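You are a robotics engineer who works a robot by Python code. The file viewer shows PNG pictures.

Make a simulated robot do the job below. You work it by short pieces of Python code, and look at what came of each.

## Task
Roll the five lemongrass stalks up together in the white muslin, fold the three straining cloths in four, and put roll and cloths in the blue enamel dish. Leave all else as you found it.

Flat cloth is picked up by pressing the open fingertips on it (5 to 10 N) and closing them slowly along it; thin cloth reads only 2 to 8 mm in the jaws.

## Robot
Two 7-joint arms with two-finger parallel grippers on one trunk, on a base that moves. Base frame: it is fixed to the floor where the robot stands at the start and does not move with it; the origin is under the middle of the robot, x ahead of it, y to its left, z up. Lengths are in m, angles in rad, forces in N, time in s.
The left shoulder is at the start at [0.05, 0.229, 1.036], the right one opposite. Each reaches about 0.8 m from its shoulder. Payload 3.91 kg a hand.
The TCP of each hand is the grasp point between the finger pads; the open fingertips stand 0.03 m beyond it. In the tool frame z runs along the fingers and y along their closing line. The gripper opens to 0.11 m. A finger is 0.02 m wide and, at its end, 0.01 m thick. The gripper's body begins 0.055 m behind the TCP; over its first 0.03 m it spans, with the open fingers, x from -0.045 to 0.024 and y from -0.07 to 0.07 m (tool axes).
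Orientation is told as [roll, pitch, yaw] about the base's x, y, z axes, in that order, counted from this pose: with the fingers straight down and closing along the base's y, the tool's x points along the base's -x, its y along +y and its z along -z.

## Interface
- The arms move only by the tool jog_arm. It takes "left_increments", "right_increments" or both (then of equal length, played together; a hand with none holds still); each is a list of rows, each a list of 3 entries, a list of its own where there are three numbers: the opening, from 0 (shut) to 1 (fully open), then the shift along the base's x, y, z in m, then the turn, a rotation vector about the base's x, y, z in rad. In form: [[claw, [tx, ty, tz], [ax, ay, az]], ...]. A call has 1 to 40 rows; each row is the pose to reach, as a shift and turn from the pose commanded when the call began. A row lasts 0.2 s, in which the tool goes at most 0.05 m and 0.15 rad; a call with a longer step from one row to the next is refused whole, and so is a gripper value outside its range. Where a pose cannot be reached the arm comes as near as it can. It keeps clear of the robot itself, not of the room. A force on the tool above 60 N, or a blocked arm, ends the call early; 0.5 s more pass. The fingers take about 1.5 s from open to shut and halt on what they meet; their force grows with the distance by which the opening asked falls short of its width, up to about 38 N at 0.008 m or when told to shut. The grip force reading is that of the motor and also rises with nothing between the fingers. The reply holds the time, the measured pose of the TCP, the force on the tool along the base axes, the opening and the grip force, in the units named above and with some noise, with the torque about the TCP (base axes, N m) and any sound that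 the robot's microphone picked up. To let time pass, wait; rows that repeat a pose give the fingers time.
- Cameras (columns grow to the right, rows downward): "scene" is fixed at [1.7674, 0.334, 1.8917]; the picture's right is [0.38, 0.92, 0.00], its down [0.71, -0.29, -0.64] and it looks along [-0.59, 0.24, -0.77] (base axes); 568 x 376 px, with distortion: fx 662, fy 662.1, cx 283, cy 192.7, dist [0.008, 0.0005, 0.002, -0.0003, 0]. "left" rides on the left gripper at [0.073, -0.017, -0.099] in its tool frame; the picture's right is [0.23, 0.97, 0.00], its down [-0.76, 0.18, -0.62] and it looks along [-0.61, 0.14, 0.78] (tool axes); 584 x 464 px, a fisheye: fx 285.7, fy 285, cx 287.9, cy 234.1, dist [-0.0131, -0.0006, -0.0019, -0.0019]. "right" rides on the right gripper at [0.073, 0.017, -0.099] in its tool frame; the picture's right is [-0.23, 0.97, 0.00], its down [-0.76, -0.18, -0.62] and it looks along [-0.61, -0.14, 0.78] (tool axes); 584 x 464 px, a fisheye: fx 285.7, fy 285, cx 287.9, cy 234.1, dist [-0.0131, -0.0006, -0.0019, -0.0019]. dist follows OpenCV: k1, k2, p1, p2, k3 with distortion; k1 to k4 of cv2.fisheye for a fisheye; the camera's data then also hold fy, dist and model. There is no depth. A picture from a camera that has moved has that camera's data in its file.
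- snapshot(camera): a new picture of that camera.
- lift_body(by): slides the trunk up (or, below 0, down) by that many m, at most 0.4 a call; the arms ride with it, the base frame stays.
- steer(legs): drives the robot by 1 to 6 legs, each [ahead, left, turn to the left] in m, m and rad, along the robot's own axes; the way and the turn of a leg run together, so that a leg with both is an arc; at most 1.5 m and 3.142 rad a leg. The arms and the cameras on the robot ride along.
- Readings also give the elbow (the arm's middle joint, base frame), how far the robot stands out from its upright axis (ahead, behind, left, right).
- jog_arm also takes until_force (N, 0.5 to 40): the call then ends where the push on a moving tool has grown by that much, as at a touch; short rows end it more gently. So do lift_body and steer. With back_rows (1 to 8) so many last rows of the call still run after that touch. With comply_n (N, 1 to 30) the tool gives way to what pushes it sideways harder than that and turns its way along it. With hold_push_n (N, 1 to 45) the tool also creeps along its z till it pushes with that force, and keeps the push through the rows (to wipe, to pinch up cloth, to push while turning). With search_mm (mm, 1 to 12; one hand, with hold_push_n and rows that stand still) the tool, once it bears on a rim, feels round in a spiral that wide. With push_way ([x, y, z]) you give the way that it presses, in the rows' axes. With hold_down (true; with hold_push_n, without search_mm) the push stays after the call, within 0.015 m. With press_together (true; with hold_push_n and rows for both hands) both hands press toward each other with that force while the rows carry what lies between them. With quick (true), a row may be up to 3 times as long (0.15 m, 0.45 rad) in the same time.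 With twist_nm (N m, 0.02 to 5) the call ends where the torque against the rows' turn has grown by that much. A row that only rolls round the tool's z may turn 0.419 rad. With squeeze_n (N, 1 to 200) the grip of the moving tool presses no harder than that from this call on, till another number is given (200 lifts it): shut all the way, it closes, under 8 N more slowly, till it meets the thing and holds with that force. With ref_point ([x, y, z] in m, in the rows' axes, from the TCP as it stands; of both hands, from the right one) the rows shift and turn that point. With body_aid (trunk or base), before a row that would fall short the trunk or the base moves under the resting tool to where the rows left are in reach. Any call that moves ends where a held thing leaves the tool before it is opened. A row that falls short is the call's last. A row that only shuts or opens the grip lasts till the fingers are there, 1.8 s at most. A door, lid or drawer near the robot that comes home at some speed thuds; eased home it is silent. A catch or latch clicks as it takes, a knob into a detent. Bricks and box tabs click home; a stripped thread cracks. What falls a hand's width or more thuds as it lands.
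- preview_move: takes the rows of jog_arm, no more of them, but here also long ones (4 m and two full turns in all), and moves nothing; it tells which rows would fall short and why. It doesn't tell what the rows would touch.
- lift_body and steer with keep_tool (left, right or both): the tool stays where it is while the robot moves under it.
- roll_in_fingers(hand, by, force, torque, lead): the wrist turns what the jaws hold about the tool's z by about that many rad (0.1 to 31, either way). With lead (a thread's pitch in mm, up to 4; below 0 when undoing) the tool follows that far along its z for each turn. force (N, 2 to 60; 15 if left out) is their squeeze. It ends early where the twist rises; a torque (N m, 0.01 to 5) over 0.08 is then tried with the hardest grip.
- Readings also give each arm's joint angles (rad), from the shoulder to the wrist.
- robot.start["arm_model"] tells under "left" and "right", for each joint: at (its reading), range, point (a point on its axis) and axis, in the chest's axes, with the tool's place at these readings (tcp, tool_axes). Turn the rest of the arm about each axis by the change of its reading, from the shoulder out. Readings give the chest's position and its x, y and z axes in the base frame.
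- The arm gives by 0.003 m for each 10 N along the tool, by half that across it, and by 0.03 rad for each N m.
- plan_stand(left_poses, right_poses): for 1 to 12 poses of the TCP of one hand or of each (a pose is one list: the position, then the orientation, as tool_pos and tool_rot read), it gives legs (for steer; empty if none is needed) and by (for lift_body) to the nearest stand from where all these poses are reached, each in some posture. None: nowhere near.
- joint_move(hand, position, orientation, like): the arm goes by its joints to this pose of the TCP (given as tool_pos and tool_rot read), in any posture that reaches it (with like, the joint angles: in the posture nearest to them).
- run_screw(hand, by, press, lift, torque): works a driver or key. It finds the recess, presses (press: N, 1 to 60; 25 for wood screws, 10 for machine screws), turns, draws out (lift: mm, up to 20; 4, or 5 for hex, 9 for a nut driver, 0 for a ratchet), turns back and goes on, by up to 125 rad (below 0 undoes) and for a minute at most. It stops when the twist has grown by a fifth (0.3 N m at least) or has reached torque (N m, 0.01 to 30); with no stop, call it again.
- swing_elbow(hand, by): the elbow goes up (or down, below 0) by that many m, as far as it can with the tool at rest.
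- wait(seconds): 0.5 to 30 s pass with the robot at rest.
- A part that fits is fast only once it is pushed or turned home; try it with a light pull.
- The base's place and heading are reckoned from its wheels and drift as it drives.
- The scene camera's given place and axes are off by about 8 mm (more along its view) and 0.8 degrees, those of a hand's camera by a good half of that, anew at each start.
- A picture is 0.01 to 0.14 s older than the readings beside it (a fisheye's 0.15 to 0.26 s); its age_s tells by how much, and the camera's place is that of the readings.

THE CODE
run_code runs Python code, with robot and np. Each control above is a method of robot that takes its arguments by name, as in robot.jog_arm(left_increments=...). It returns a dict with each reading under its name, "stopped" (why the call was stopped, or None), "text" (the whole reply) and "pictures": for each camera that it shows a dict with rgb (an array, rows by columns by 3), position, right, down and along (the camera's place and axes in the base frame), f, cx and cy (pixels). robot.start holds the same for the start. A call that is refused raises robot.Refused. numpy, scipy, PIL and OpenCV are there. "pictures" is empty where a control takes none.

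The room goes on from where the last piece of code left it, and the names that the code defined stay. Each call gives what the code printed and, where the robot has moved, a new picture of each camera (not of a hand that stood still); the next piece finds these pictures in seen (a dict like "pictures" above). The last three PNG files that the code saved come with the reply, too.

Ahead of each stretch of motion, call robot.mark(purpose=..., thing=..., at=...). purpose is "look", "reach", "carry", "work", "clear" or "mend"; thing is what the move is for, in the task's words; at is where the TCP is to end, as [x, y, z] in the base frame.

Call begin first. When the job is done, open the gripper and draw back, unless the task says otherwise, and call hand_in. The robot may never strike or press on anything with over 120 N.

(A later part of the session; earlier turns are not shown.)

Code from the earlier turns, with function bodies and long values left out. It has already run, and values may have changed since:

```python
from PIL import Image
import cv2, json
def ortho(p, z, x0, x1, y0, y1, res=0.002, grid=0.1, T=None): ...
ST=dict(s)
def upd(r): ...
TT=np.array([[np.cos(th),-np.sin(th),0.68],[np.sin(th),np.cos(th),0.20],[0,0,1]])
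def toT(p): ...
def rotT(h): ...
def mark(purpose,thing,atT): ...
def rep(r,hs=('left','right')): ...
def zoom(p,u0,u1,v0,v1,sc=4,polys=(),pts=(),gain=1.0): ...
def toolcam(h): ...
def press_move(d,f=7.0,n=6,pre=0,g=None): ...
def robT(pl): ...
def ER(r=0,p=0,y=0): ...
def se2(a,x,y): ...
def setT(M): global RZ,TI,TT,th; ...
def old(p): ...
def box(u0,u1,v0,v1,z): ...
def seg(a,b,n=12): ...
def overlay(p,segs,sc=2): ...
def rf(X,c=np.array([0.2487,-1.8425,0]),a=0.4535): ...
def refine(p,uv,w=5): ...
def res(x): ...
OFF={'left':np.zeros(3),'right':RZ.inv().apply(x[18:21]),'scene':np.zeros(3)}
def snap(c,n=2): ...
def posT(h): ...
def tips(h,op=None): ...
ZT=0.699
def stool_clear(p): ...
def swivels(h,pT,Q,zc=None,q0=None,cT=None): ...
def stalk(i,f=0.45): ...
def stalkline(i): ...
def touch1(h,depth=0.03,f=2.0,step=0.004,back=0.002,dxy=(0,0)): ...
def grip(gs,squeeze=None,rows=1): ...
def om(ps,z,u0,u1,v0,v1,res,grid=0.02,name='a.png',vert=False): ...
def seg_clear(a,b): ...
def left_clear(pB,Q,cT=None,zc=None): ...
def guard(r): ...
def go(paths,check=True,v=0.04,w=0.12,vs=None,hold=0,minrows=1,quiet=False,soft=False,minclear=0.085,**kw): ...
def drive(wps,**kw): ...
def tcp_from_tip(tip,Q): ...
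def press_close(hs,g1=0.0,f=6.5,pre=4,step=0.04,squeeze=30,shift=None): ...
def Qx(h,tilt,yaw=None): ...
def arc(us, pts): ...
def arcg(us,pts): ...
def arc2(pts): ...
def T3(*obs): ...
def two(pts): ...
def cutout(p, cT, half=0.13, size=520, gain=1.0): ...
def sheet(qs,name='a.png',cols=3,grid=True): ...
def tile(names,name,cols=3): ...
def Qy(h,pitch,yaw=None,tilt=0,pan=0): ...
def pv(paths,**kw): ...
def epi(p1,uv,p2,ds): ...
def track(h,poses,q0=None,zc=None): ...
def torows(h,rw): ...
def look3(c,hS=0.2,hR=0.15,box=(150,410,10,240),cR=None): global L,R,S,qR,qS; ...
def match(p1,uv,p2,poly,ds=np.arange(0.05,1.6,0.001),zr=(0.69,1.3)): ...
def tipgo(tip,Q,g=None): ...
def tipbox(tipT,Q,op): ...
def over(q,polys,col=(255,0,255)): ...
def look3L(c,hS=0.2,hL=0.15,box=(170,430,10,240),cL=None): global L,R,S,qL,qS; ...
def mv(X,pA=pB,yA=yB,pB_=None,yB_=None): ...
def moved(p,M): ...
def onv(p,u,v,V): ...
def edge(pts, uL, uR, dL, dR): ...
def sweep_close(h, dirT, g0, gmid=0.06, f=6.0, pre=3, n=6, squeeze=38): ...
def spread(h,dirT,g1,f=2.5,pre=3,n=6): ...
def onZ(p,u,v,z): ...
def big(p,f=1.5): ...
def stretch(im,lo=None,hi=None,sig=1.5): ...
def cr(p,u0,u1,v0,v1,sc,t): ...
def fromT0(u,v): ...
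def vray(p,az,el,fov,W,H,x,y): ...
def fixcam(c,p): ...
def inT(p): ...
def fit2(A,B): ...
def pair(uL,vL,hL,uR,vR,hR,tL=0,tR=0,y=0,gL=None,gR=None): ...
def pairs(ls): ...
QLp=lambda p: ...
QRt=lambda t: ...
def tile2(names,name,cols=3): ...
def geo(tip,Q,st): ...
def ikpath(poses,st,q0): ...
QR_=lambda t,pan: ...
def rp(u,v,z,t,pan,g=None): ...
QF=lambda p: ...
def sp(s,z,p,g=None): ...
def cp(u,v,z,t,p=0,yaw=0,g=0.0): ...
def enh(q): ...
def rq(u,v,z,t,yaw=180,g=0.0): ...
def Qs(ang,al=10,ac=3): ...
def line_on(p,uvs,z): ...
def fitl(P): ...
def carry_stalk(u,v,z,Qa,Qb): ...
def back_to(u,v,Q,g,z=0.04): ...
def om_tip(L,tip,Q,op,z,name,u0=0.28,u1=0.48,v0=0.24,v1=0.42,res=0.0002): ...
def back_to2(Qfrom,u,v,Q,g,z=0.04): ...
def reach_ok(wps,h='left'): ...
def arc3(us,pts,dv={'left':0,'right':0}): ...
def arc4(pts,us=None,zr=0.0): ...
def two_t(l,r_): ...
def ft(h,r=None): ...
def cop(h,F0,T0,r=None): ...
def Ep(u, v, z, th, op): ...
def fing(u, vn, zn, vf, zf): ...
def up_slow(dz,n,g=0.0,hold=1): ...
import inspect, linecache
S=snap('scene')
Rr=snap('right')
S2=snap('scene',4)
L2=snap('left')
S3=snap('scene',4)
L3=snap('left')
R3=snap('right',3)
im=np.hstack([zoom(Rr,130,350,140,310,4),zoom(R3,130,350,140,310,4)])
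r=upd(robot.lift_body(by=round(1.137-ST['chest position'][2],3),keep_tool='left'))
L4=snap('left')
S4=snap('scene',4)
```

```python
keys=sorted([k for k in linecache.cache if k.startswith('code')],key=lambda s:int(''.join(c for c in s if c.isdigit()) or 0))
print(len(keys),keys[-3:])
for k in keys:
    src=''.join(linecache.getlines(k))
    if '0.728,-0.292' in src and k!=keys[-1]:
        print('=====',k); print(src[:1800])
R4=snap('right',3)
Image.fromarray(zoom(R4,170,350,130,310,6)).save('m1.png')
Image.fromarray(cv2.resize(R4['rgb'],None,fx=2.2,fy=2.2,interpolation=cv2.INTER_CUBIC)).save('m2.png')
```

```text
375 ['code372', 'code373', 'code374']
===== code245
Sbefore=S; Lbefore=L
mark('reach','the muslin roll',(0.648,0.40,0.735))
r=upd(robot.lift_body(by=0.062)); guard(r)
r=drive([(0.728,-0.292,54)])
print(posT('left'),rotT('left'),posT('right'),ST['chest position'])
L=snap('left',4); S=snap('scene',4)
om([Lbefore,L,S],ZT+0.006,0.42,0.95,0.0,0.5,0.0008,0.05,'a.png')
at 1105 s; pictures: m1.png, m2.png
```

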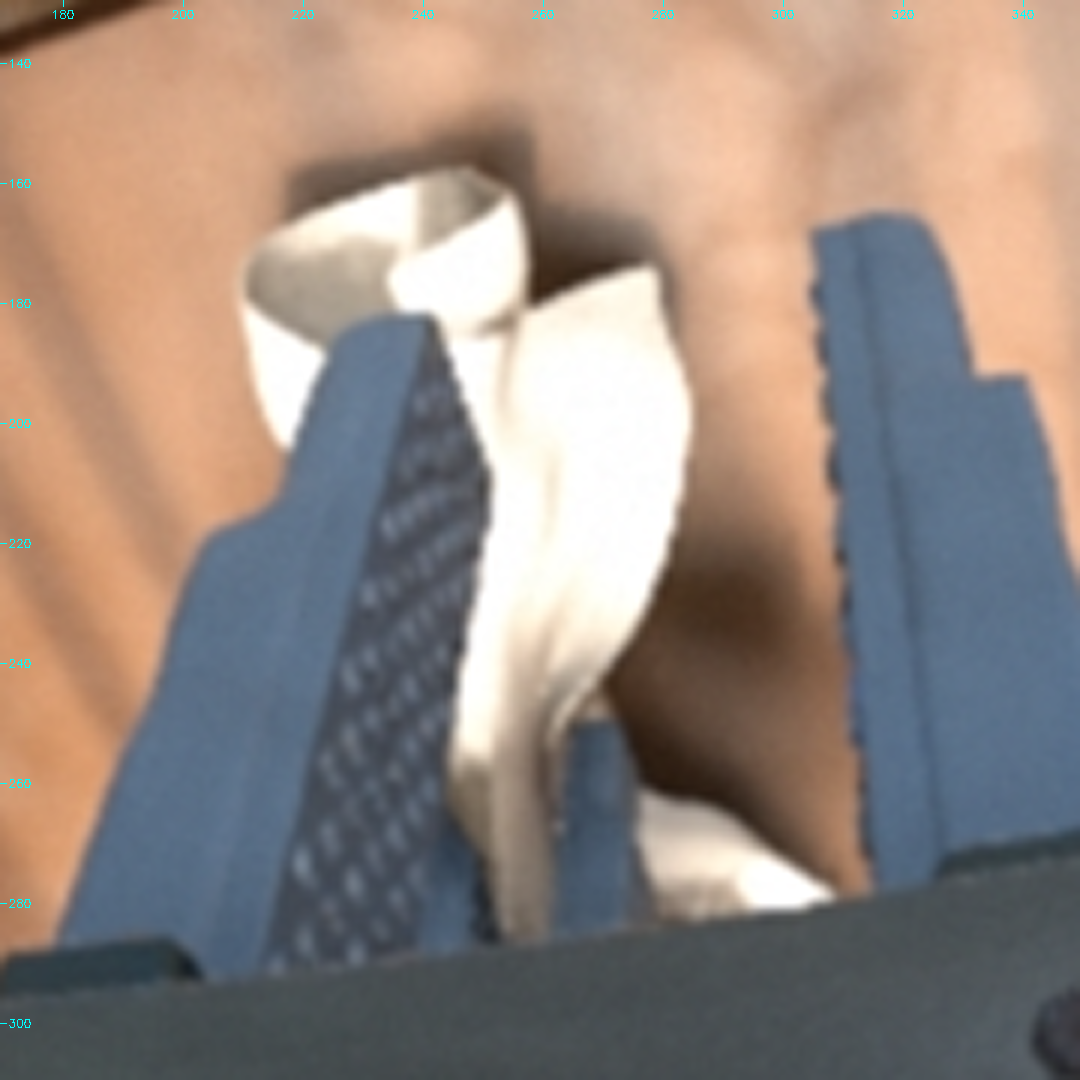

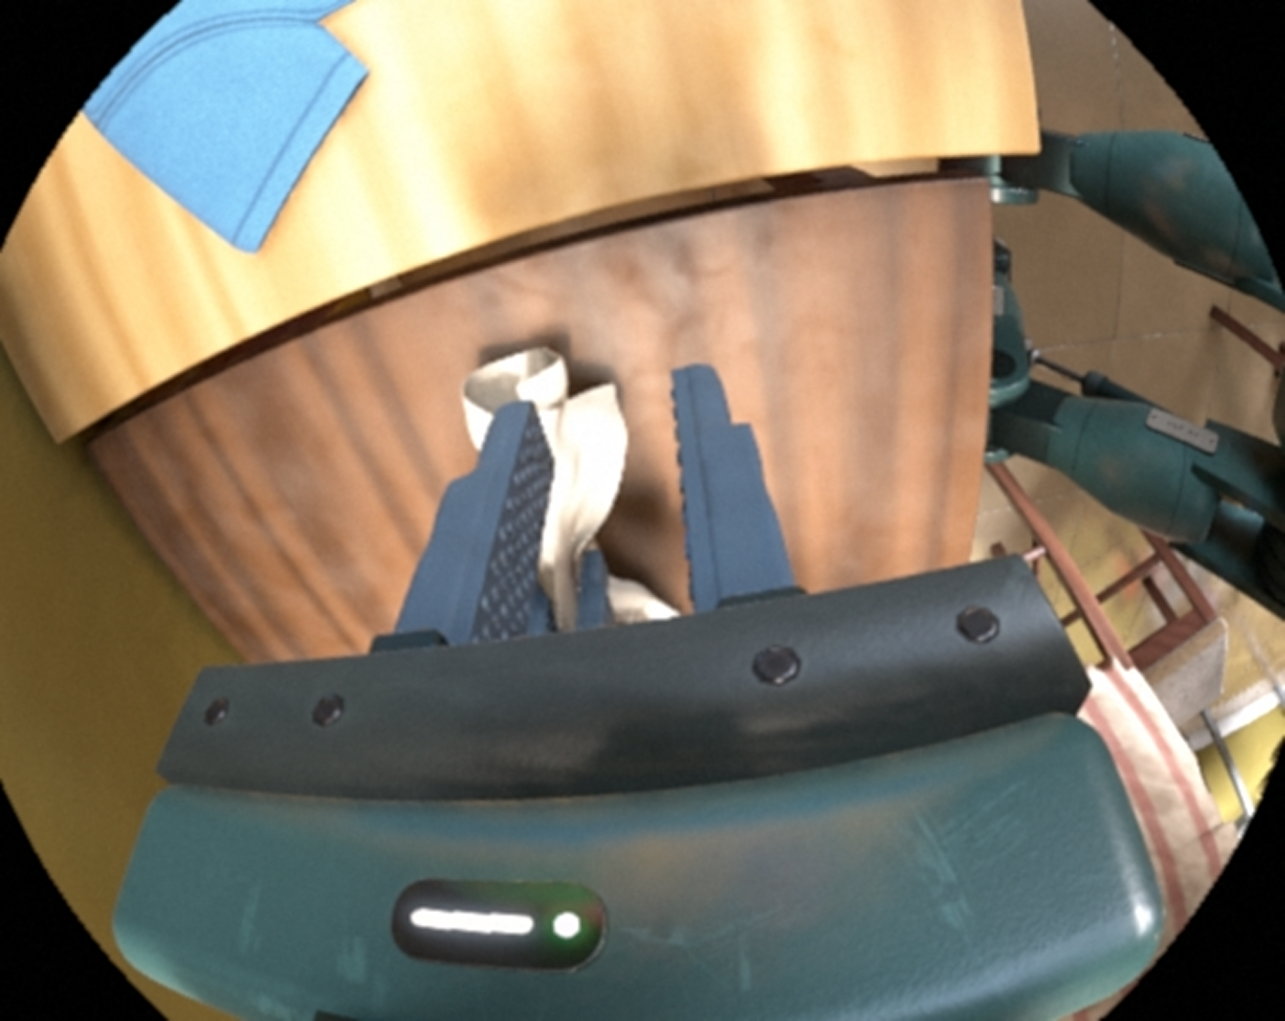

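```python
r=drive([(0.728,-0.292,54)],keep_tool='left')
rep(r)
print(ST['chest position'],ST['left_joint angles'],toT(ST['left_elbow']))
L5=snap('left'); S5=snap('scene',4)
Image.fromarray(np.hstack([zoom(S4,290,450,230,376,5),zoom(S5,290,450,230,376,5)])).save('m1.png')
Image.fromarray(np.hstack([zoom(L4,180,420,0,320,3),zoom(L5,180,420,0,320,3)])).save('m2.png')
```

```text
legs [[-0.001, 0.022, -0.624]]
t=1110.5 stopped=None
  left [0.8181 0.6531 0.772 ] [ 0.1  0.  35.2] F [-0.2, 0.1, -2.1] open 0.0143 gf 10.4 elb [0.658, 0.4401, 1.101]
  right [1.2887 0.6844 0.8944] [  0.1   0.  179.4] F [0.7, -0.4, 0.2] open 0.0314 gf 0.0 elb [1.528, 0.5049, 1.112]
  # stops so far: 2
base (array([ 0.7256, -0.2912]), np.float64(53.48580144603358)) [0.54, 0.3, 0.54, 0.46]
t=1110.5 stopped=None
  left [0.7437 0.2585 0.772 ] [ 0.1  0.  -0.6] F [-0.2, 0.1, -2.1] open 0.0143 gf 10.4
  right [1.1387 0.0104 0.8962] [  0.1   0.  143.6] F [0.7, -0.4, 0.2] open 0.0314 gf 0.0
  # stops so far: 2
[1.1299, 0.1982, 1.1377] [1.41, 0.977, -1.918, 1.637, 1.435, -1.101, -0.236] [0.4892 0.1796 1.101 ]
at 1114 s; pictures: scene, right, left, m1.png, m2.png
```

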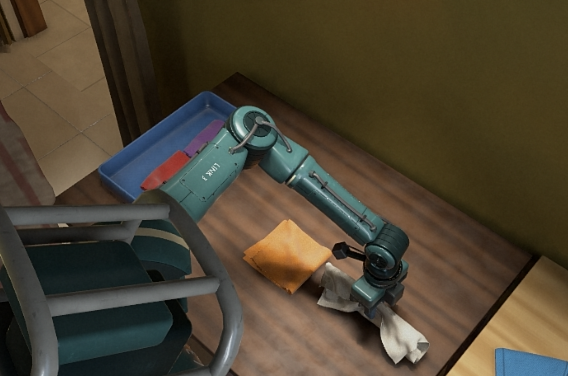

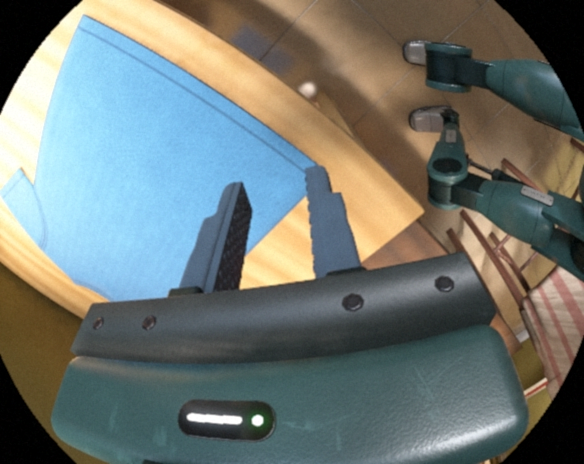

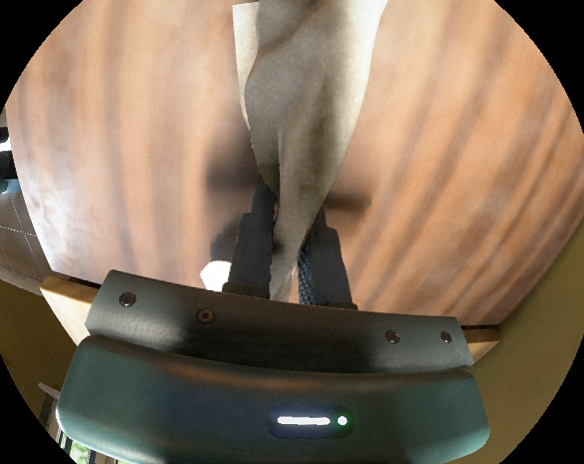

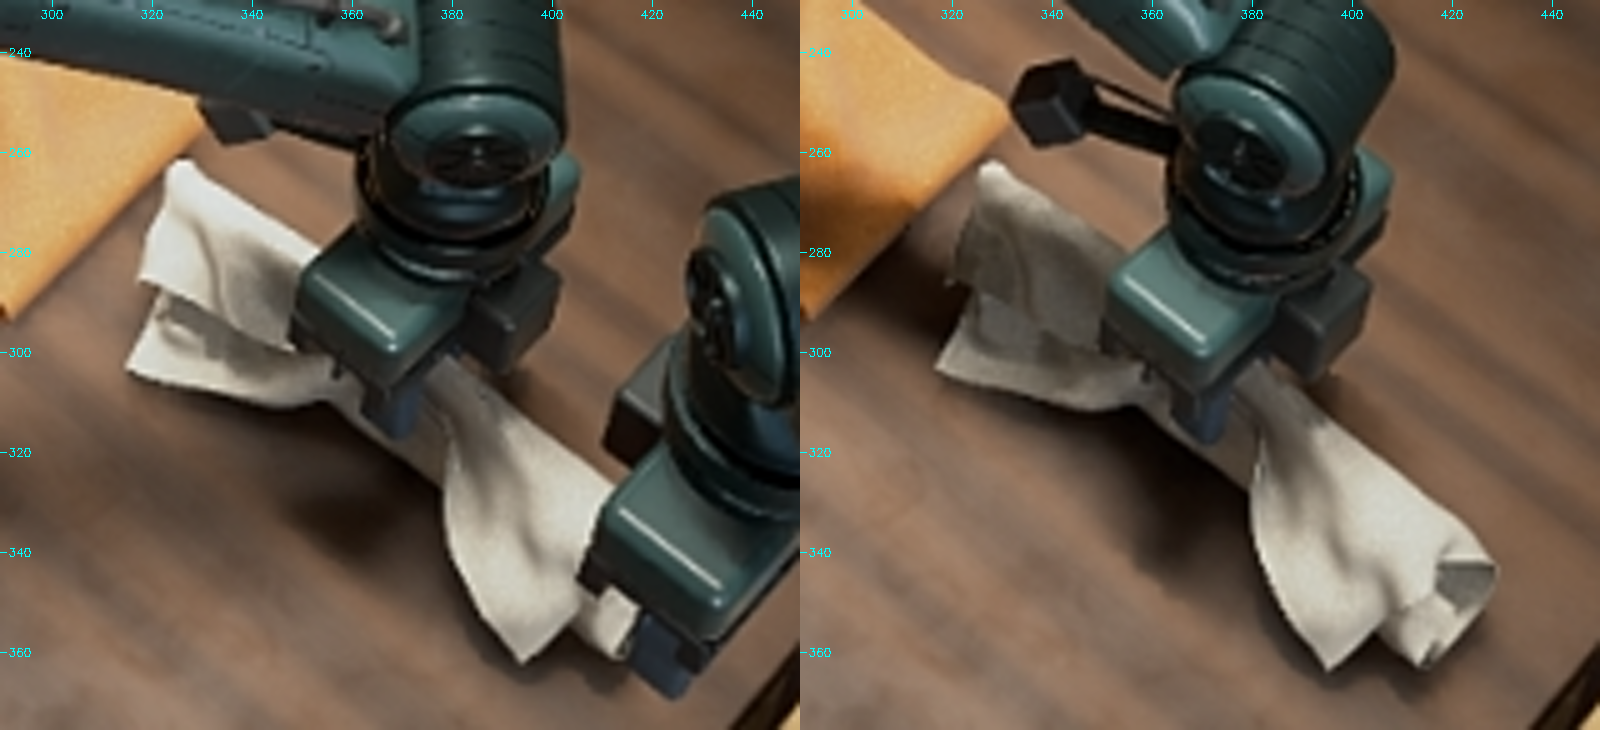

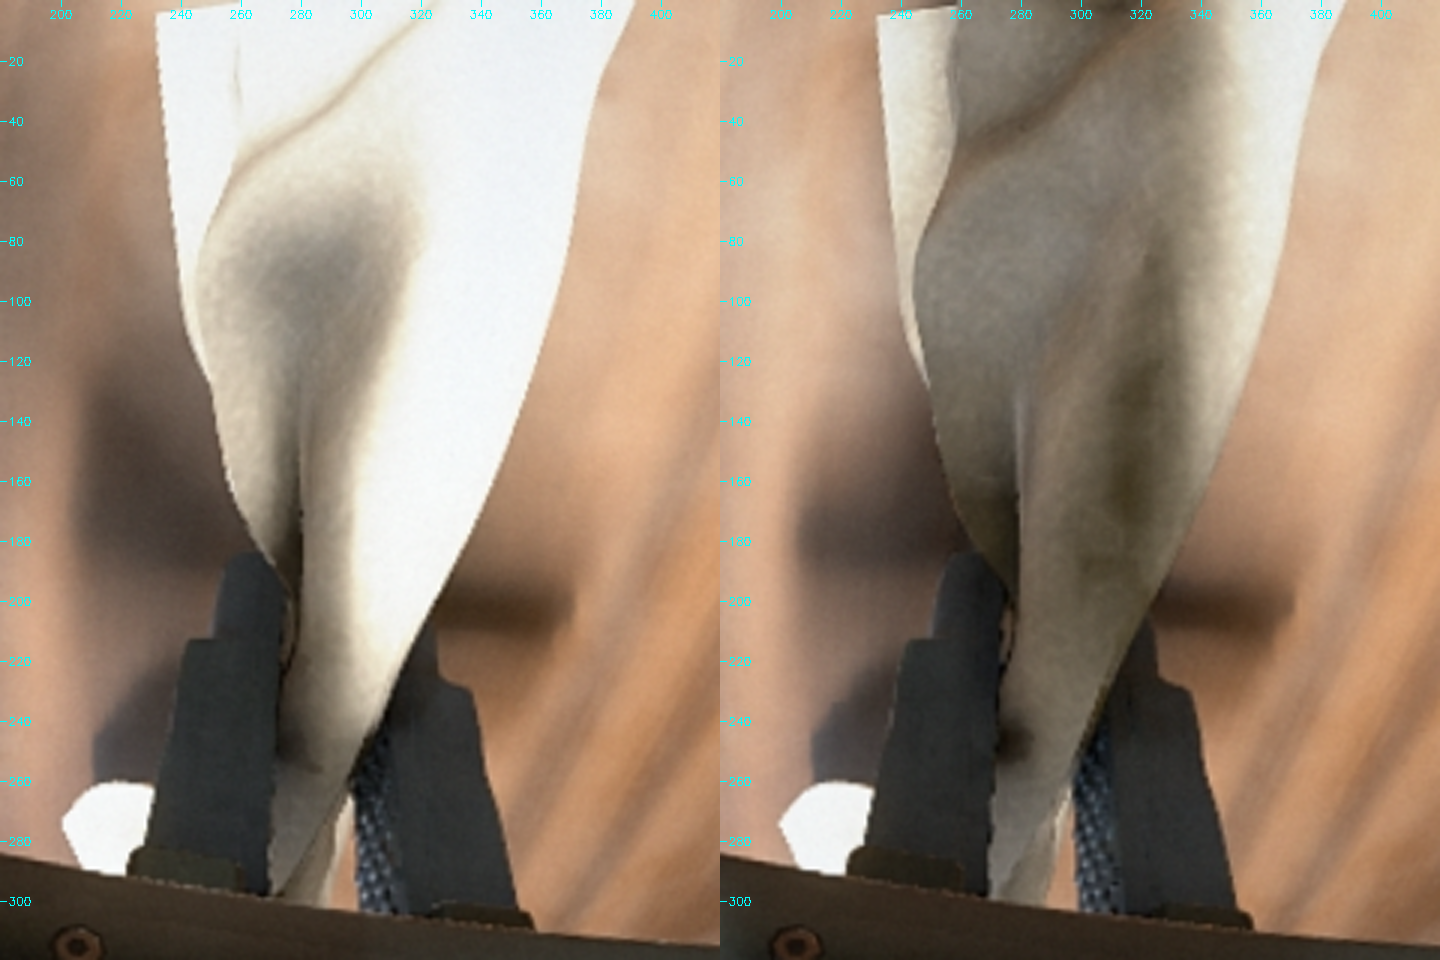

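```python
om([S],ZT+0.057,0.0,0.35,0.05,0.52,0.0006,0.02,'m1.png')
om([S],ZT+0.008,0.0,0.35,0.05,0.52,0.0006,0.02,'m2.png')
W=[rp(0.70,0.262,0.058,0,4),rp(0.58,0.272,0.066,0,35),rp(0.44,0.283,0.075,2,75),rp(0.365,0.287,0.098,4,88),rp(0.30,0.288,0.116,6,91),rp(0.225,0.288,0.116,11,91),rp(0.16,0.288,0.095,18,91),rp(0.125,0.288,0.072,22,91)]
pv({'left':W},v=0.028,w=0.09)
pv({'left':W+[rp(0.11,0.288,0.025,25,91)]},v=0.028,w=0.09)
pv({'left':W+[rp(0.10,0.288,0.02,40,91)]},v=0.028,w=0.09)
print(OFF)
```

```text
28 rows; clear 0.12760961243763427 | every row is in reach
30 rows; clear 0.12757459590859344 | every row is in reach
32 rows; clear 0.12749744804259175 | every row is in reach
{'left': array([0., 0., 0.]), 'right': array([ 0.0048, -0.002 , -0.0018]), 'scene': array([0., 0., 0.])}
at 1119 s; pictures: scene, m1.png, m2.png
```

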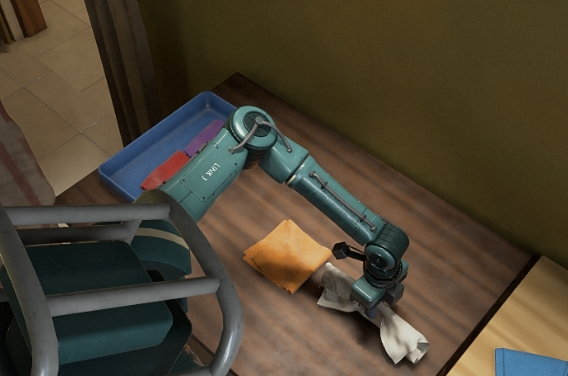

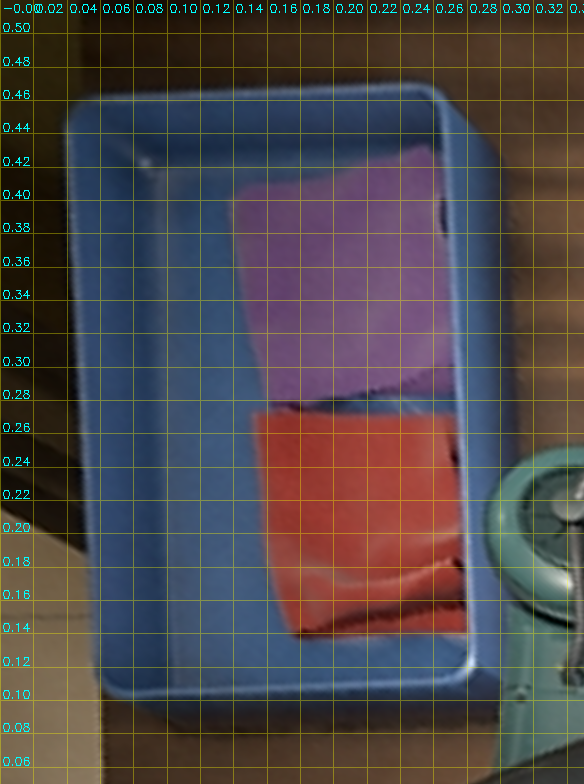

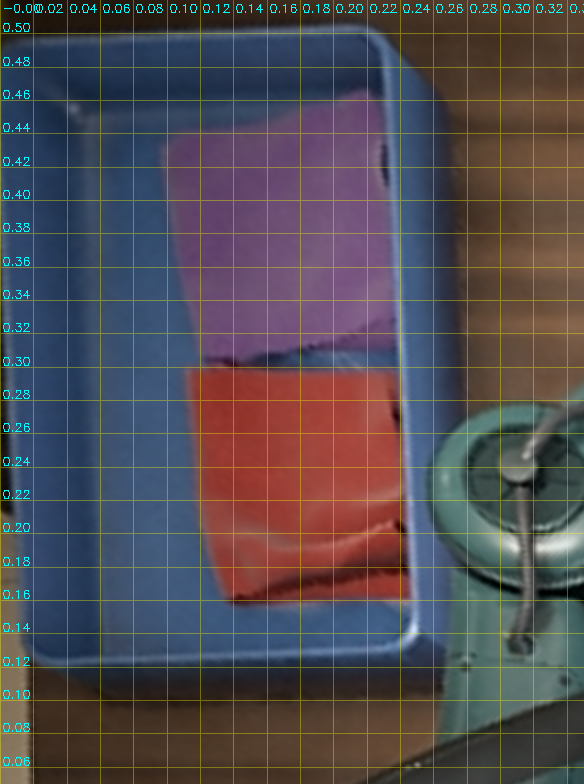

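```python
mark('carry','muslin roll',list(W[-1][0]))
r=go({'left':W},v=0.028,w=0.09)
L6=snap('left'); S6=snap('scene',4)
Image.fromarray(zoom(S6,80,290,70,240,6)).save('m1.png')
Image.fromarray(np.hstack([zoom(L5,130,470,0,320,2.5) if False else cv2.resize(L5['rgb'],None,fx=1.6,fy=1.6),cv2.resize(L6['rgb'],None,fx=1.6,fy=1.6)])).save('m2.png')
```

```text
t=1126.3 stopped=None
  left [0.1361 0.2883 0.7983] [21.9 -0.  91.1] F [-0.5, 0.5, -2.3] open 0.0143 gf 10.8
  # stops so far: 2
  elbows [0.3176 0.0566 1.1281] [ 1.2324 -0.2772  1.112 ]
at 1127 s; pictures: scene, left, m1.png, m2.png
```

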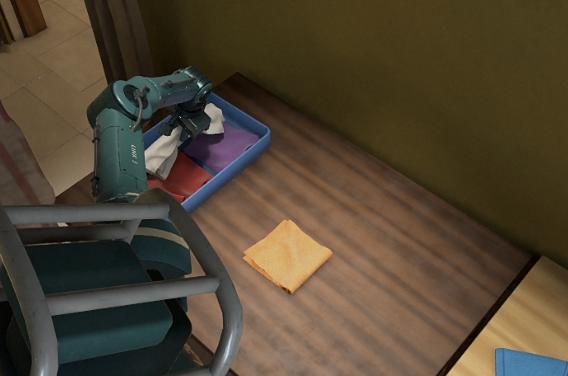

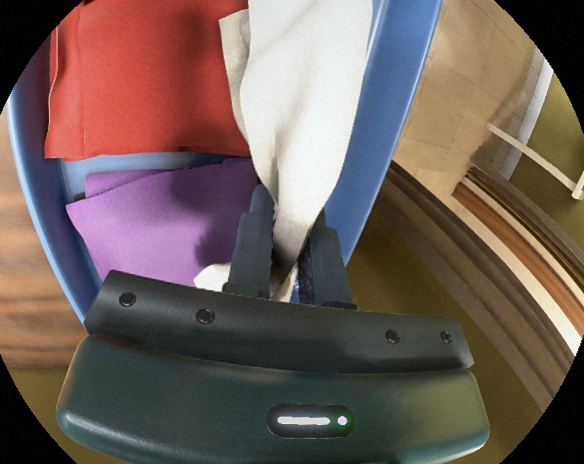

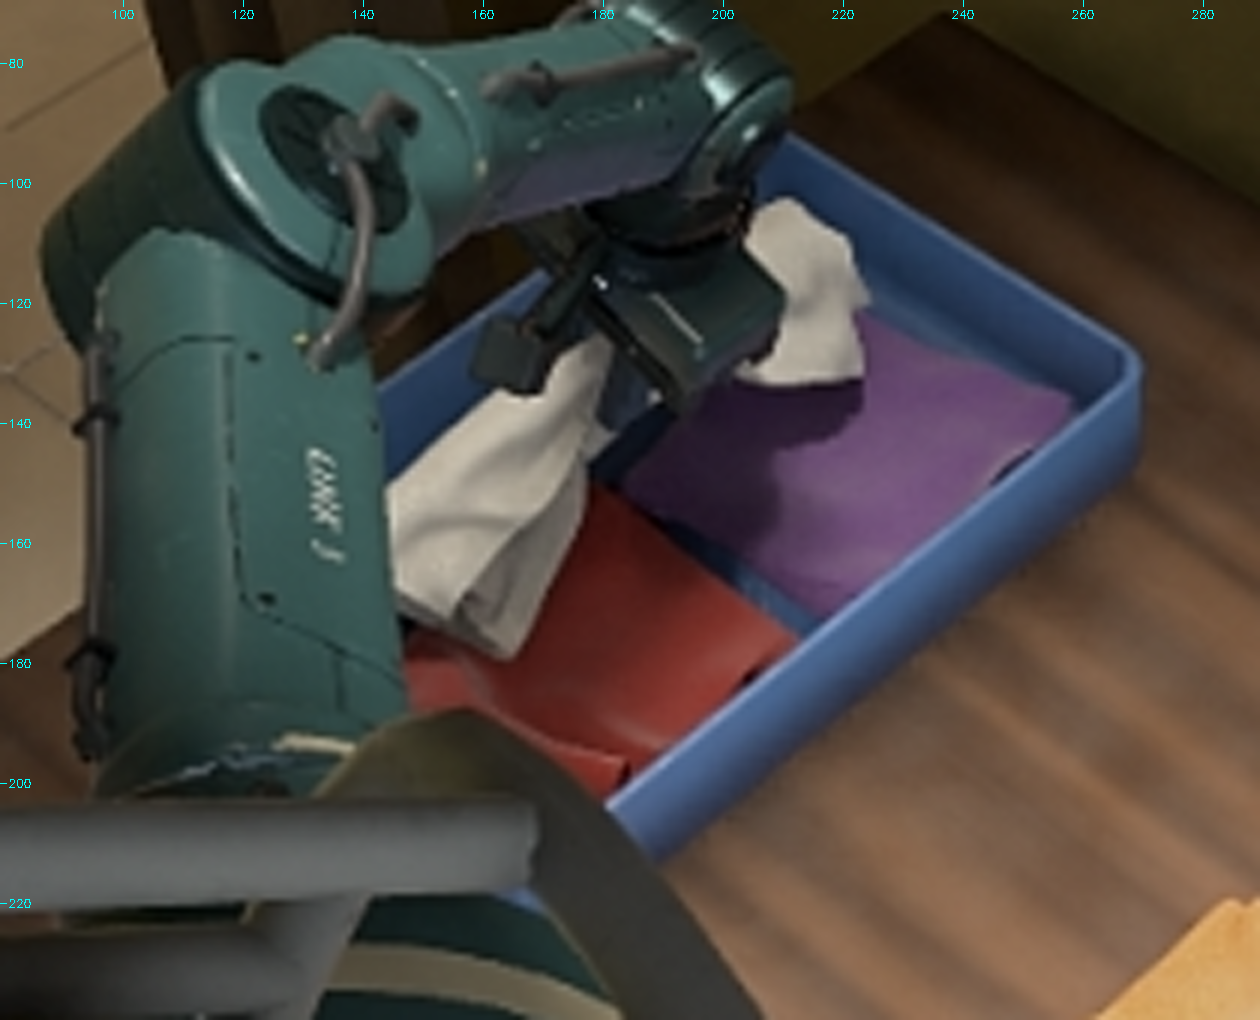

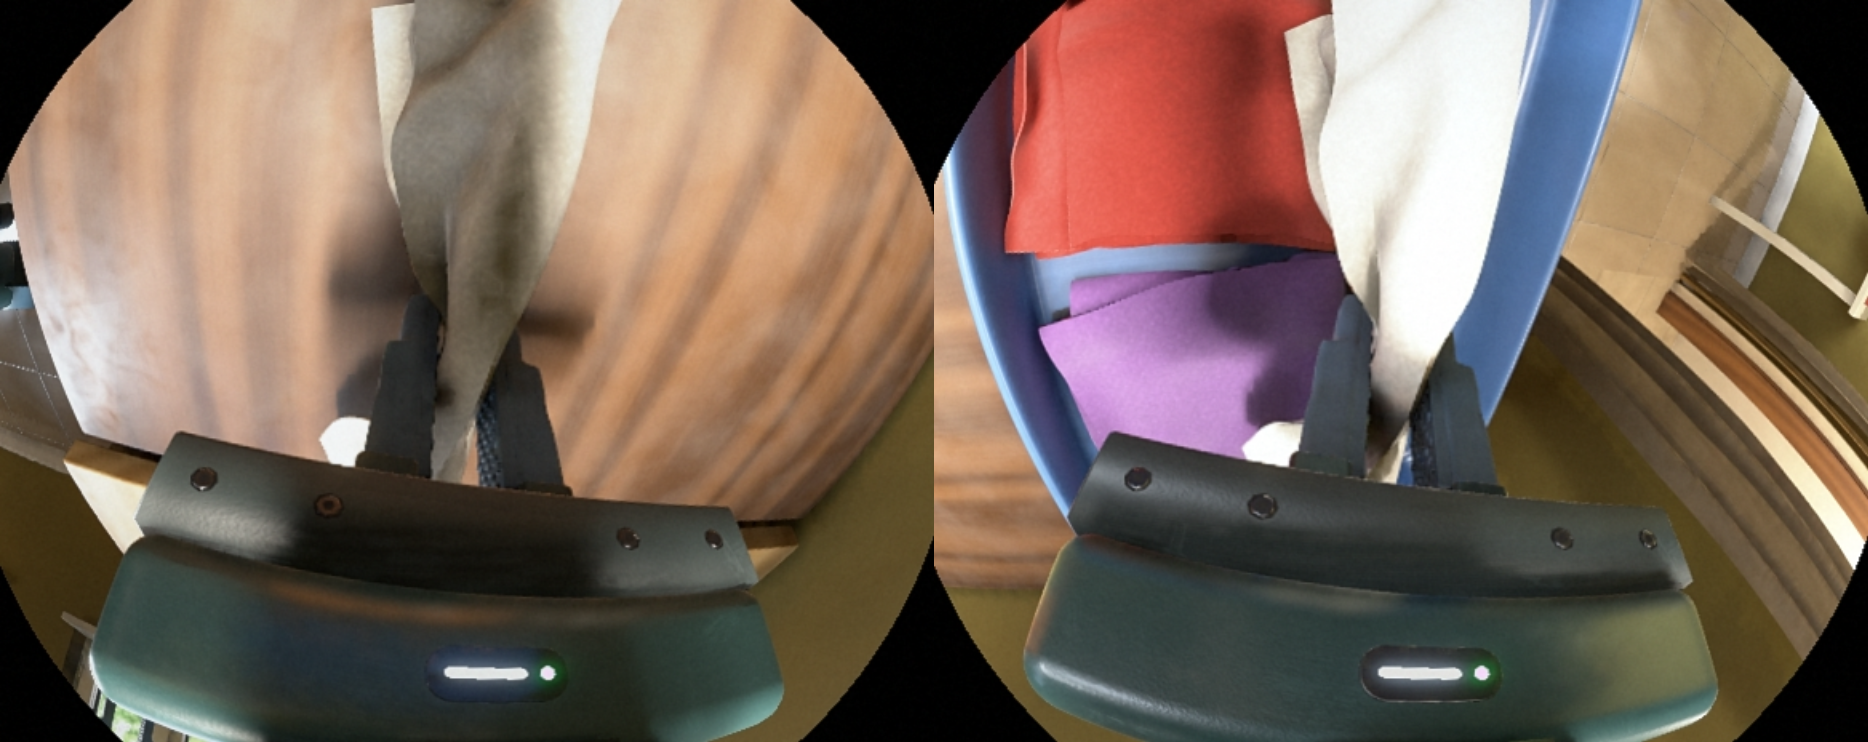

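```python
ims=[ortho(L6,ZT+z,0.0,0.32,0.10,0.48,0.0005,0.02,TT) for z in (0.057,0.008)]
Image.fromarray(np.hstack(ims)).save('m1.png')
ims=[ortho(S6,ZT+z,0.0,0.32,0.10,0.48,0.0005,0.02,TT) for z in (0.057,0.008)]
Image.fromarray(np.hstack(ims)).save('m2.png')
print(ST['left_joint angles'],ST['chest position'])
print([ (j['range']) for j in robot.start['arm_model']['left']['joints']] if 'joints' in robot.start['arm_model']['left'] else robot.start['arm_model']['left'])
```

```text
[1.407, 1.665, -2.243, 0.848, 1.754, -0.906, -0.093] [1.1301, 0.1981, 1.1384]
{'at': [2.25235, -0.2049, 2.19685, 1.86977, -2.1677, -1.02905, -1.27636], 'range': [[-1.15192, 2.96706], [-0.40143, 2.56563], [-2.56563, 2.56563], [0.03491, 2.51327], [-2.86234, 2.86234], [-2.00713, 2.00713], [-3.00197, 3.00197]], 'point': [[0.05, 0.1646, 0.0], [0.05, 0.229, 0.0], [0.1207, 0.2101, 0.0574], [0.2957, 0.1818, 0.1842], [0.3372, 0.2611, 0.1443], [0.3885, 0.428, 0.0387], [0.3887, 0.4278, -0.0163]], 'axis': [[0.0, -1.0, 0.0], [-0.63, 0.0, 0.7766], [-0.7604, 0.2035, -0.6168], [-0.418, 0.5736, 0.7044], [-0.2512, -0.8182, 0.5172], [0.957, -0.29, 0.006], [-0.0052, 0.0035, 1.0]], 'slides': [False, False, False, False, False, False, False], 'tcp': [0.3895, 0.4274, -0.1513], 'tool_axes': [[-1.0, -0.0002, -0.0052], [-0.0002, 1.0, -0.0035], [0.0052, -0.0035, -1.0]], 'A': array([[ 0.    , -1.    ,  0.    ],
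       [-0.63  ,  0.    ,  0.7766],
       [-0.7604,  0.2035, -0.6168],
       [-0.418 ,  0.5736,  0.7044],
       [-0.2512, -0.8182,  0.5172],
       [ 0.957 , -0.29  ,  0.006 ],
       [-0.0052,  0.0035,  1.    ]]), 'Pn': array([[ 0.05  ,  0.1646,  0.    ],
       [ 0.05  ,  0.229 ,  0.    ],
       [ 0.1207,  0.2101,  0.0574],
       [ 0.2957,  0.1818,  0.1842],
       [ 0.3372,  0.2611,  0.1443],
       [ 0.3885,  0.428 ,  0.0387],
       [ 0.3887,  0.4278, -0.0163]]), 'q0': array([ 2.2523, -0.2049,  2.1968,  1.8698, -2.1677, -1.0291, -1.2764]), 'rg': array([[-1.1519,  2.9671],
       [-0.4014,  2.5656],
       [-2.5656,  2.5656],
       [ 0.0349,  2.5133],
       [-2.8623,  2.8623],
       [-2.0071,  2.0071],
       [-3.002 ,  3.002 ]]), 'Rt': array([[-1.    , -0.0002,  0.0052],
       [-0.0002,  1.    , -0.0035],
       [-0.0052, -0.0035, -1.    ]])}
at 1127 s; pictures: m1.png, m2.png
```

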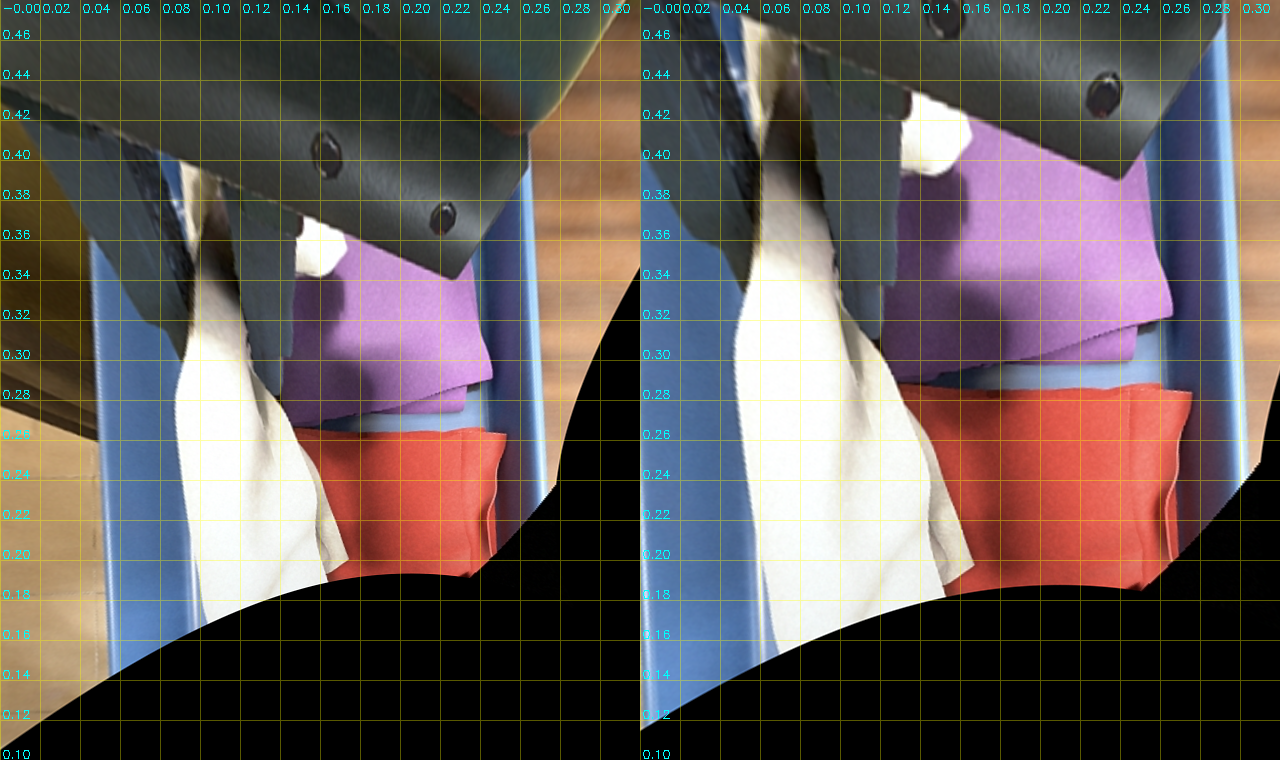

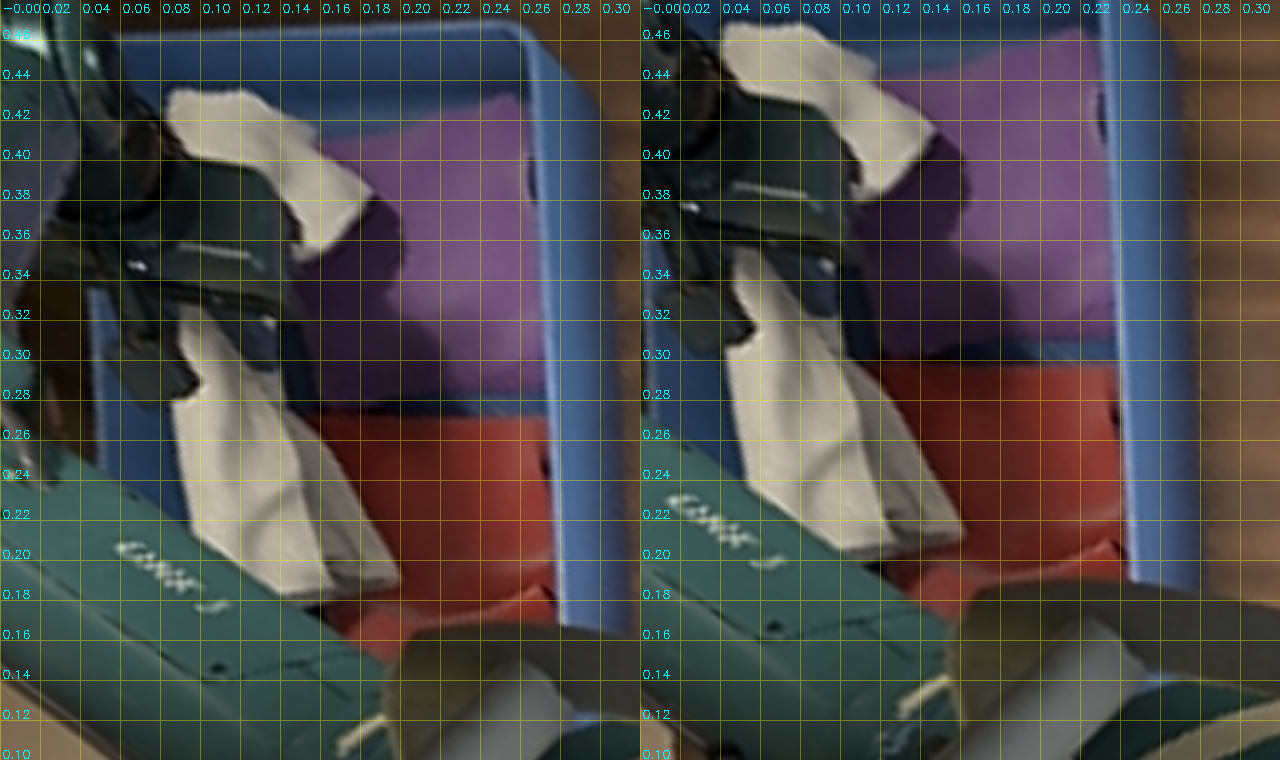

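```python
W=[rp(0.106,0.283,0.056,23,92),rp(0.099,0.282,0.040,24,92.5),rp(0.105,0.282,0.030,25,92.5)]
mark('carry','muslin roll',list(W[-1][0]))
r=go({'left':W},v=0.008,w=0.05,until_force=4,soft=True,hold=2)
L7=snap('left'); S7=snap('scene',4)
Image.fromarray(zoom(S7,80,290,70,240,6,gain=1.3)).save('m1.png')
Image.fromarray(np.hstack([cv2.resize(L6['rgb'],None,fx=1.6,fy=1.6),cv2.resize(L7['rgb'],None,fx=1.6,fy=1.6)])).save('m2.png')
```

```text
t=1130.6 stopped=stopped in row 10 (left hand): the force on the tool changed by as much as was asked; the commanded pose now lies on the row's line, as far along as the tool got
  left [0.1167 0.2821 0.7589] [24.8  0.2 92.3] F [-0.3, 0.6, -0.4] open 0.0143 gf 10.8
  # stops so far: 2
  # stopped in row 10 (left hand): the force on the tool changed by as much as was asked; the commanded pose now lies on the row's line, as far along as the tool got
  elbows [0.3468 0.0899 1.1031] [ 1.2325 -0.277   1.111 ]
at 1131 s; pictures: scene, left, m1.png, m2.png
```

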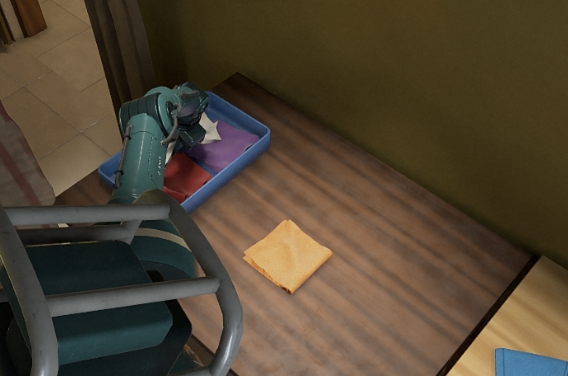

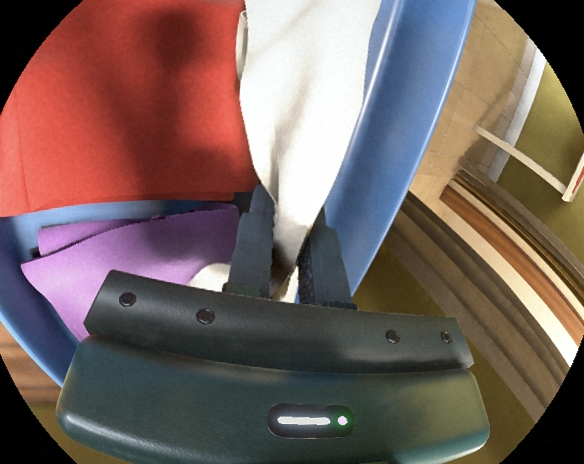

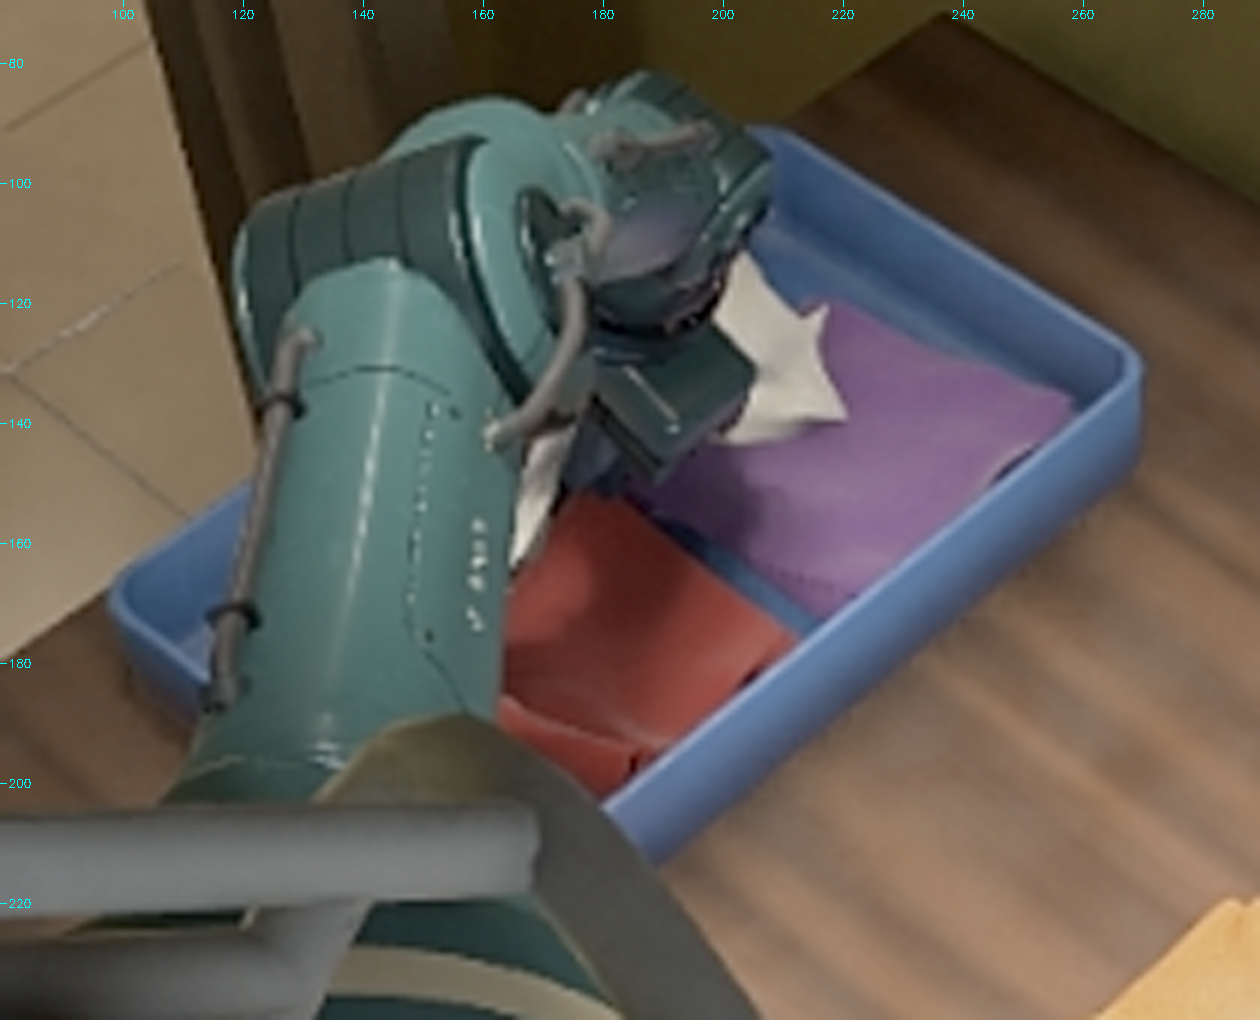

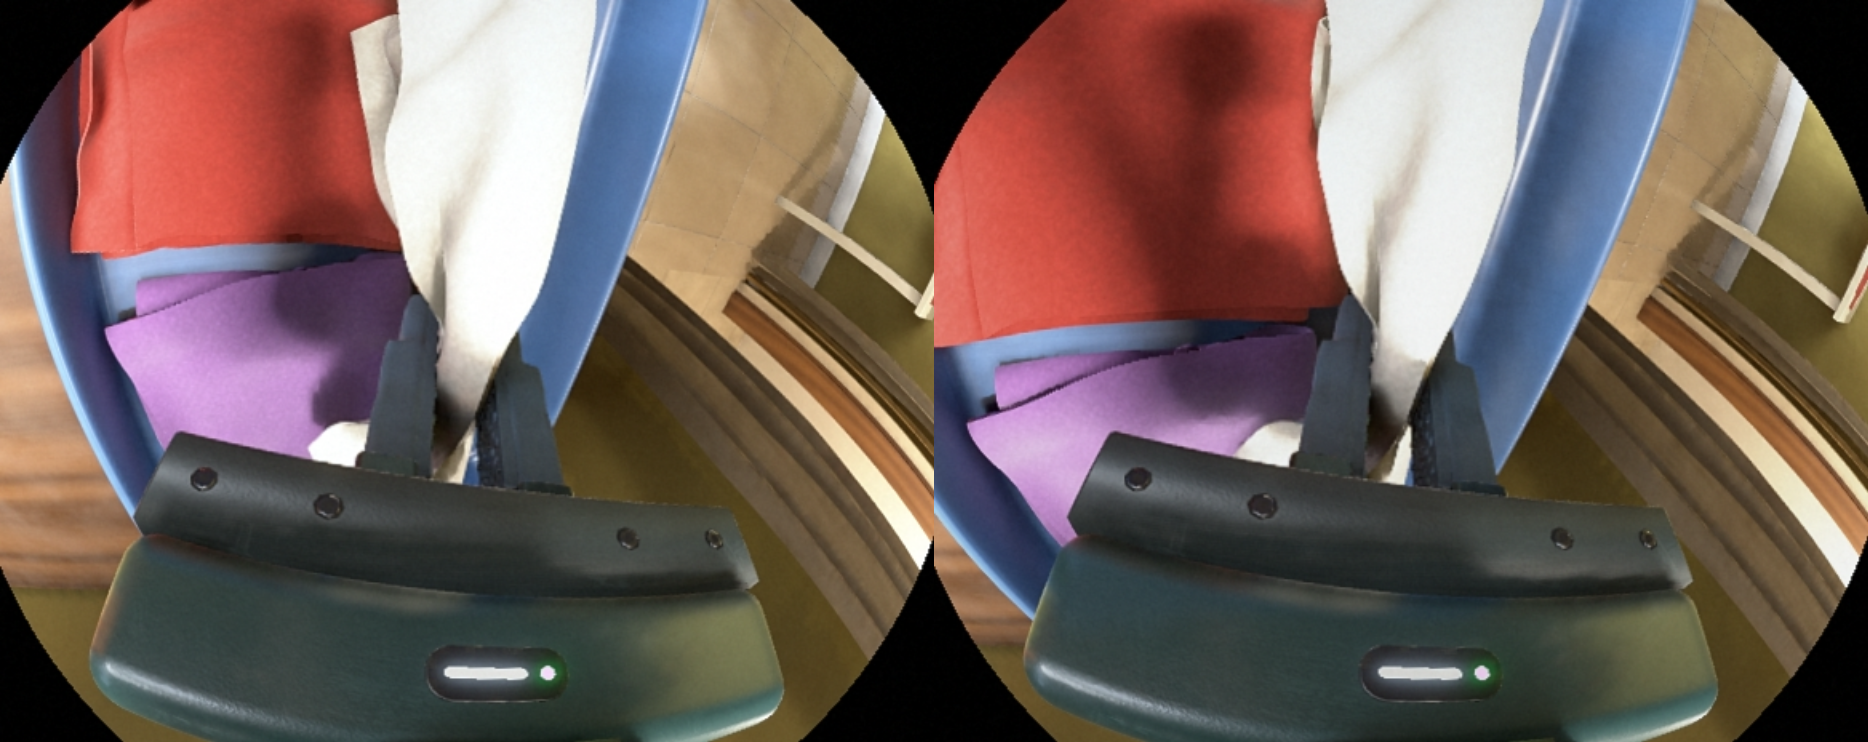

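```python
W=[rp(0.109,0.282,0.035,24.8,92.4,0.35)]
mark('clear','muslin roll',list(W[-1][0]))
r=go({'left':W},minrows=5,hold=2)
L8=snap('left'); S8=snap('scene',4)
Image.fromarray(zoom(S8,80,290,70,240,6,gain=1.3)).save('m1.png')
Image.fromarray(np.hstack([cv2.resize(L7['rgb'],None,fx=1.6,fy=1.6),cv2.resize(L8['rgb'],None,fx=1.6,fy=1.6)])).save('m2.png')
```

```text
t=1132.1 stopped=None
  left [0.1214 0.282  0.7607] [24.8  0.1 92.4] F [-0.4, 0.3, -1.2] open 0.0381 gf 0.1
  # stops so far: 2
  elbows [0.3435 0.0874 1.1081] [ 1.2325 -0.277   1.111 ]
at 1132 s; pictures: scene, left, m1.png, m2.png
```

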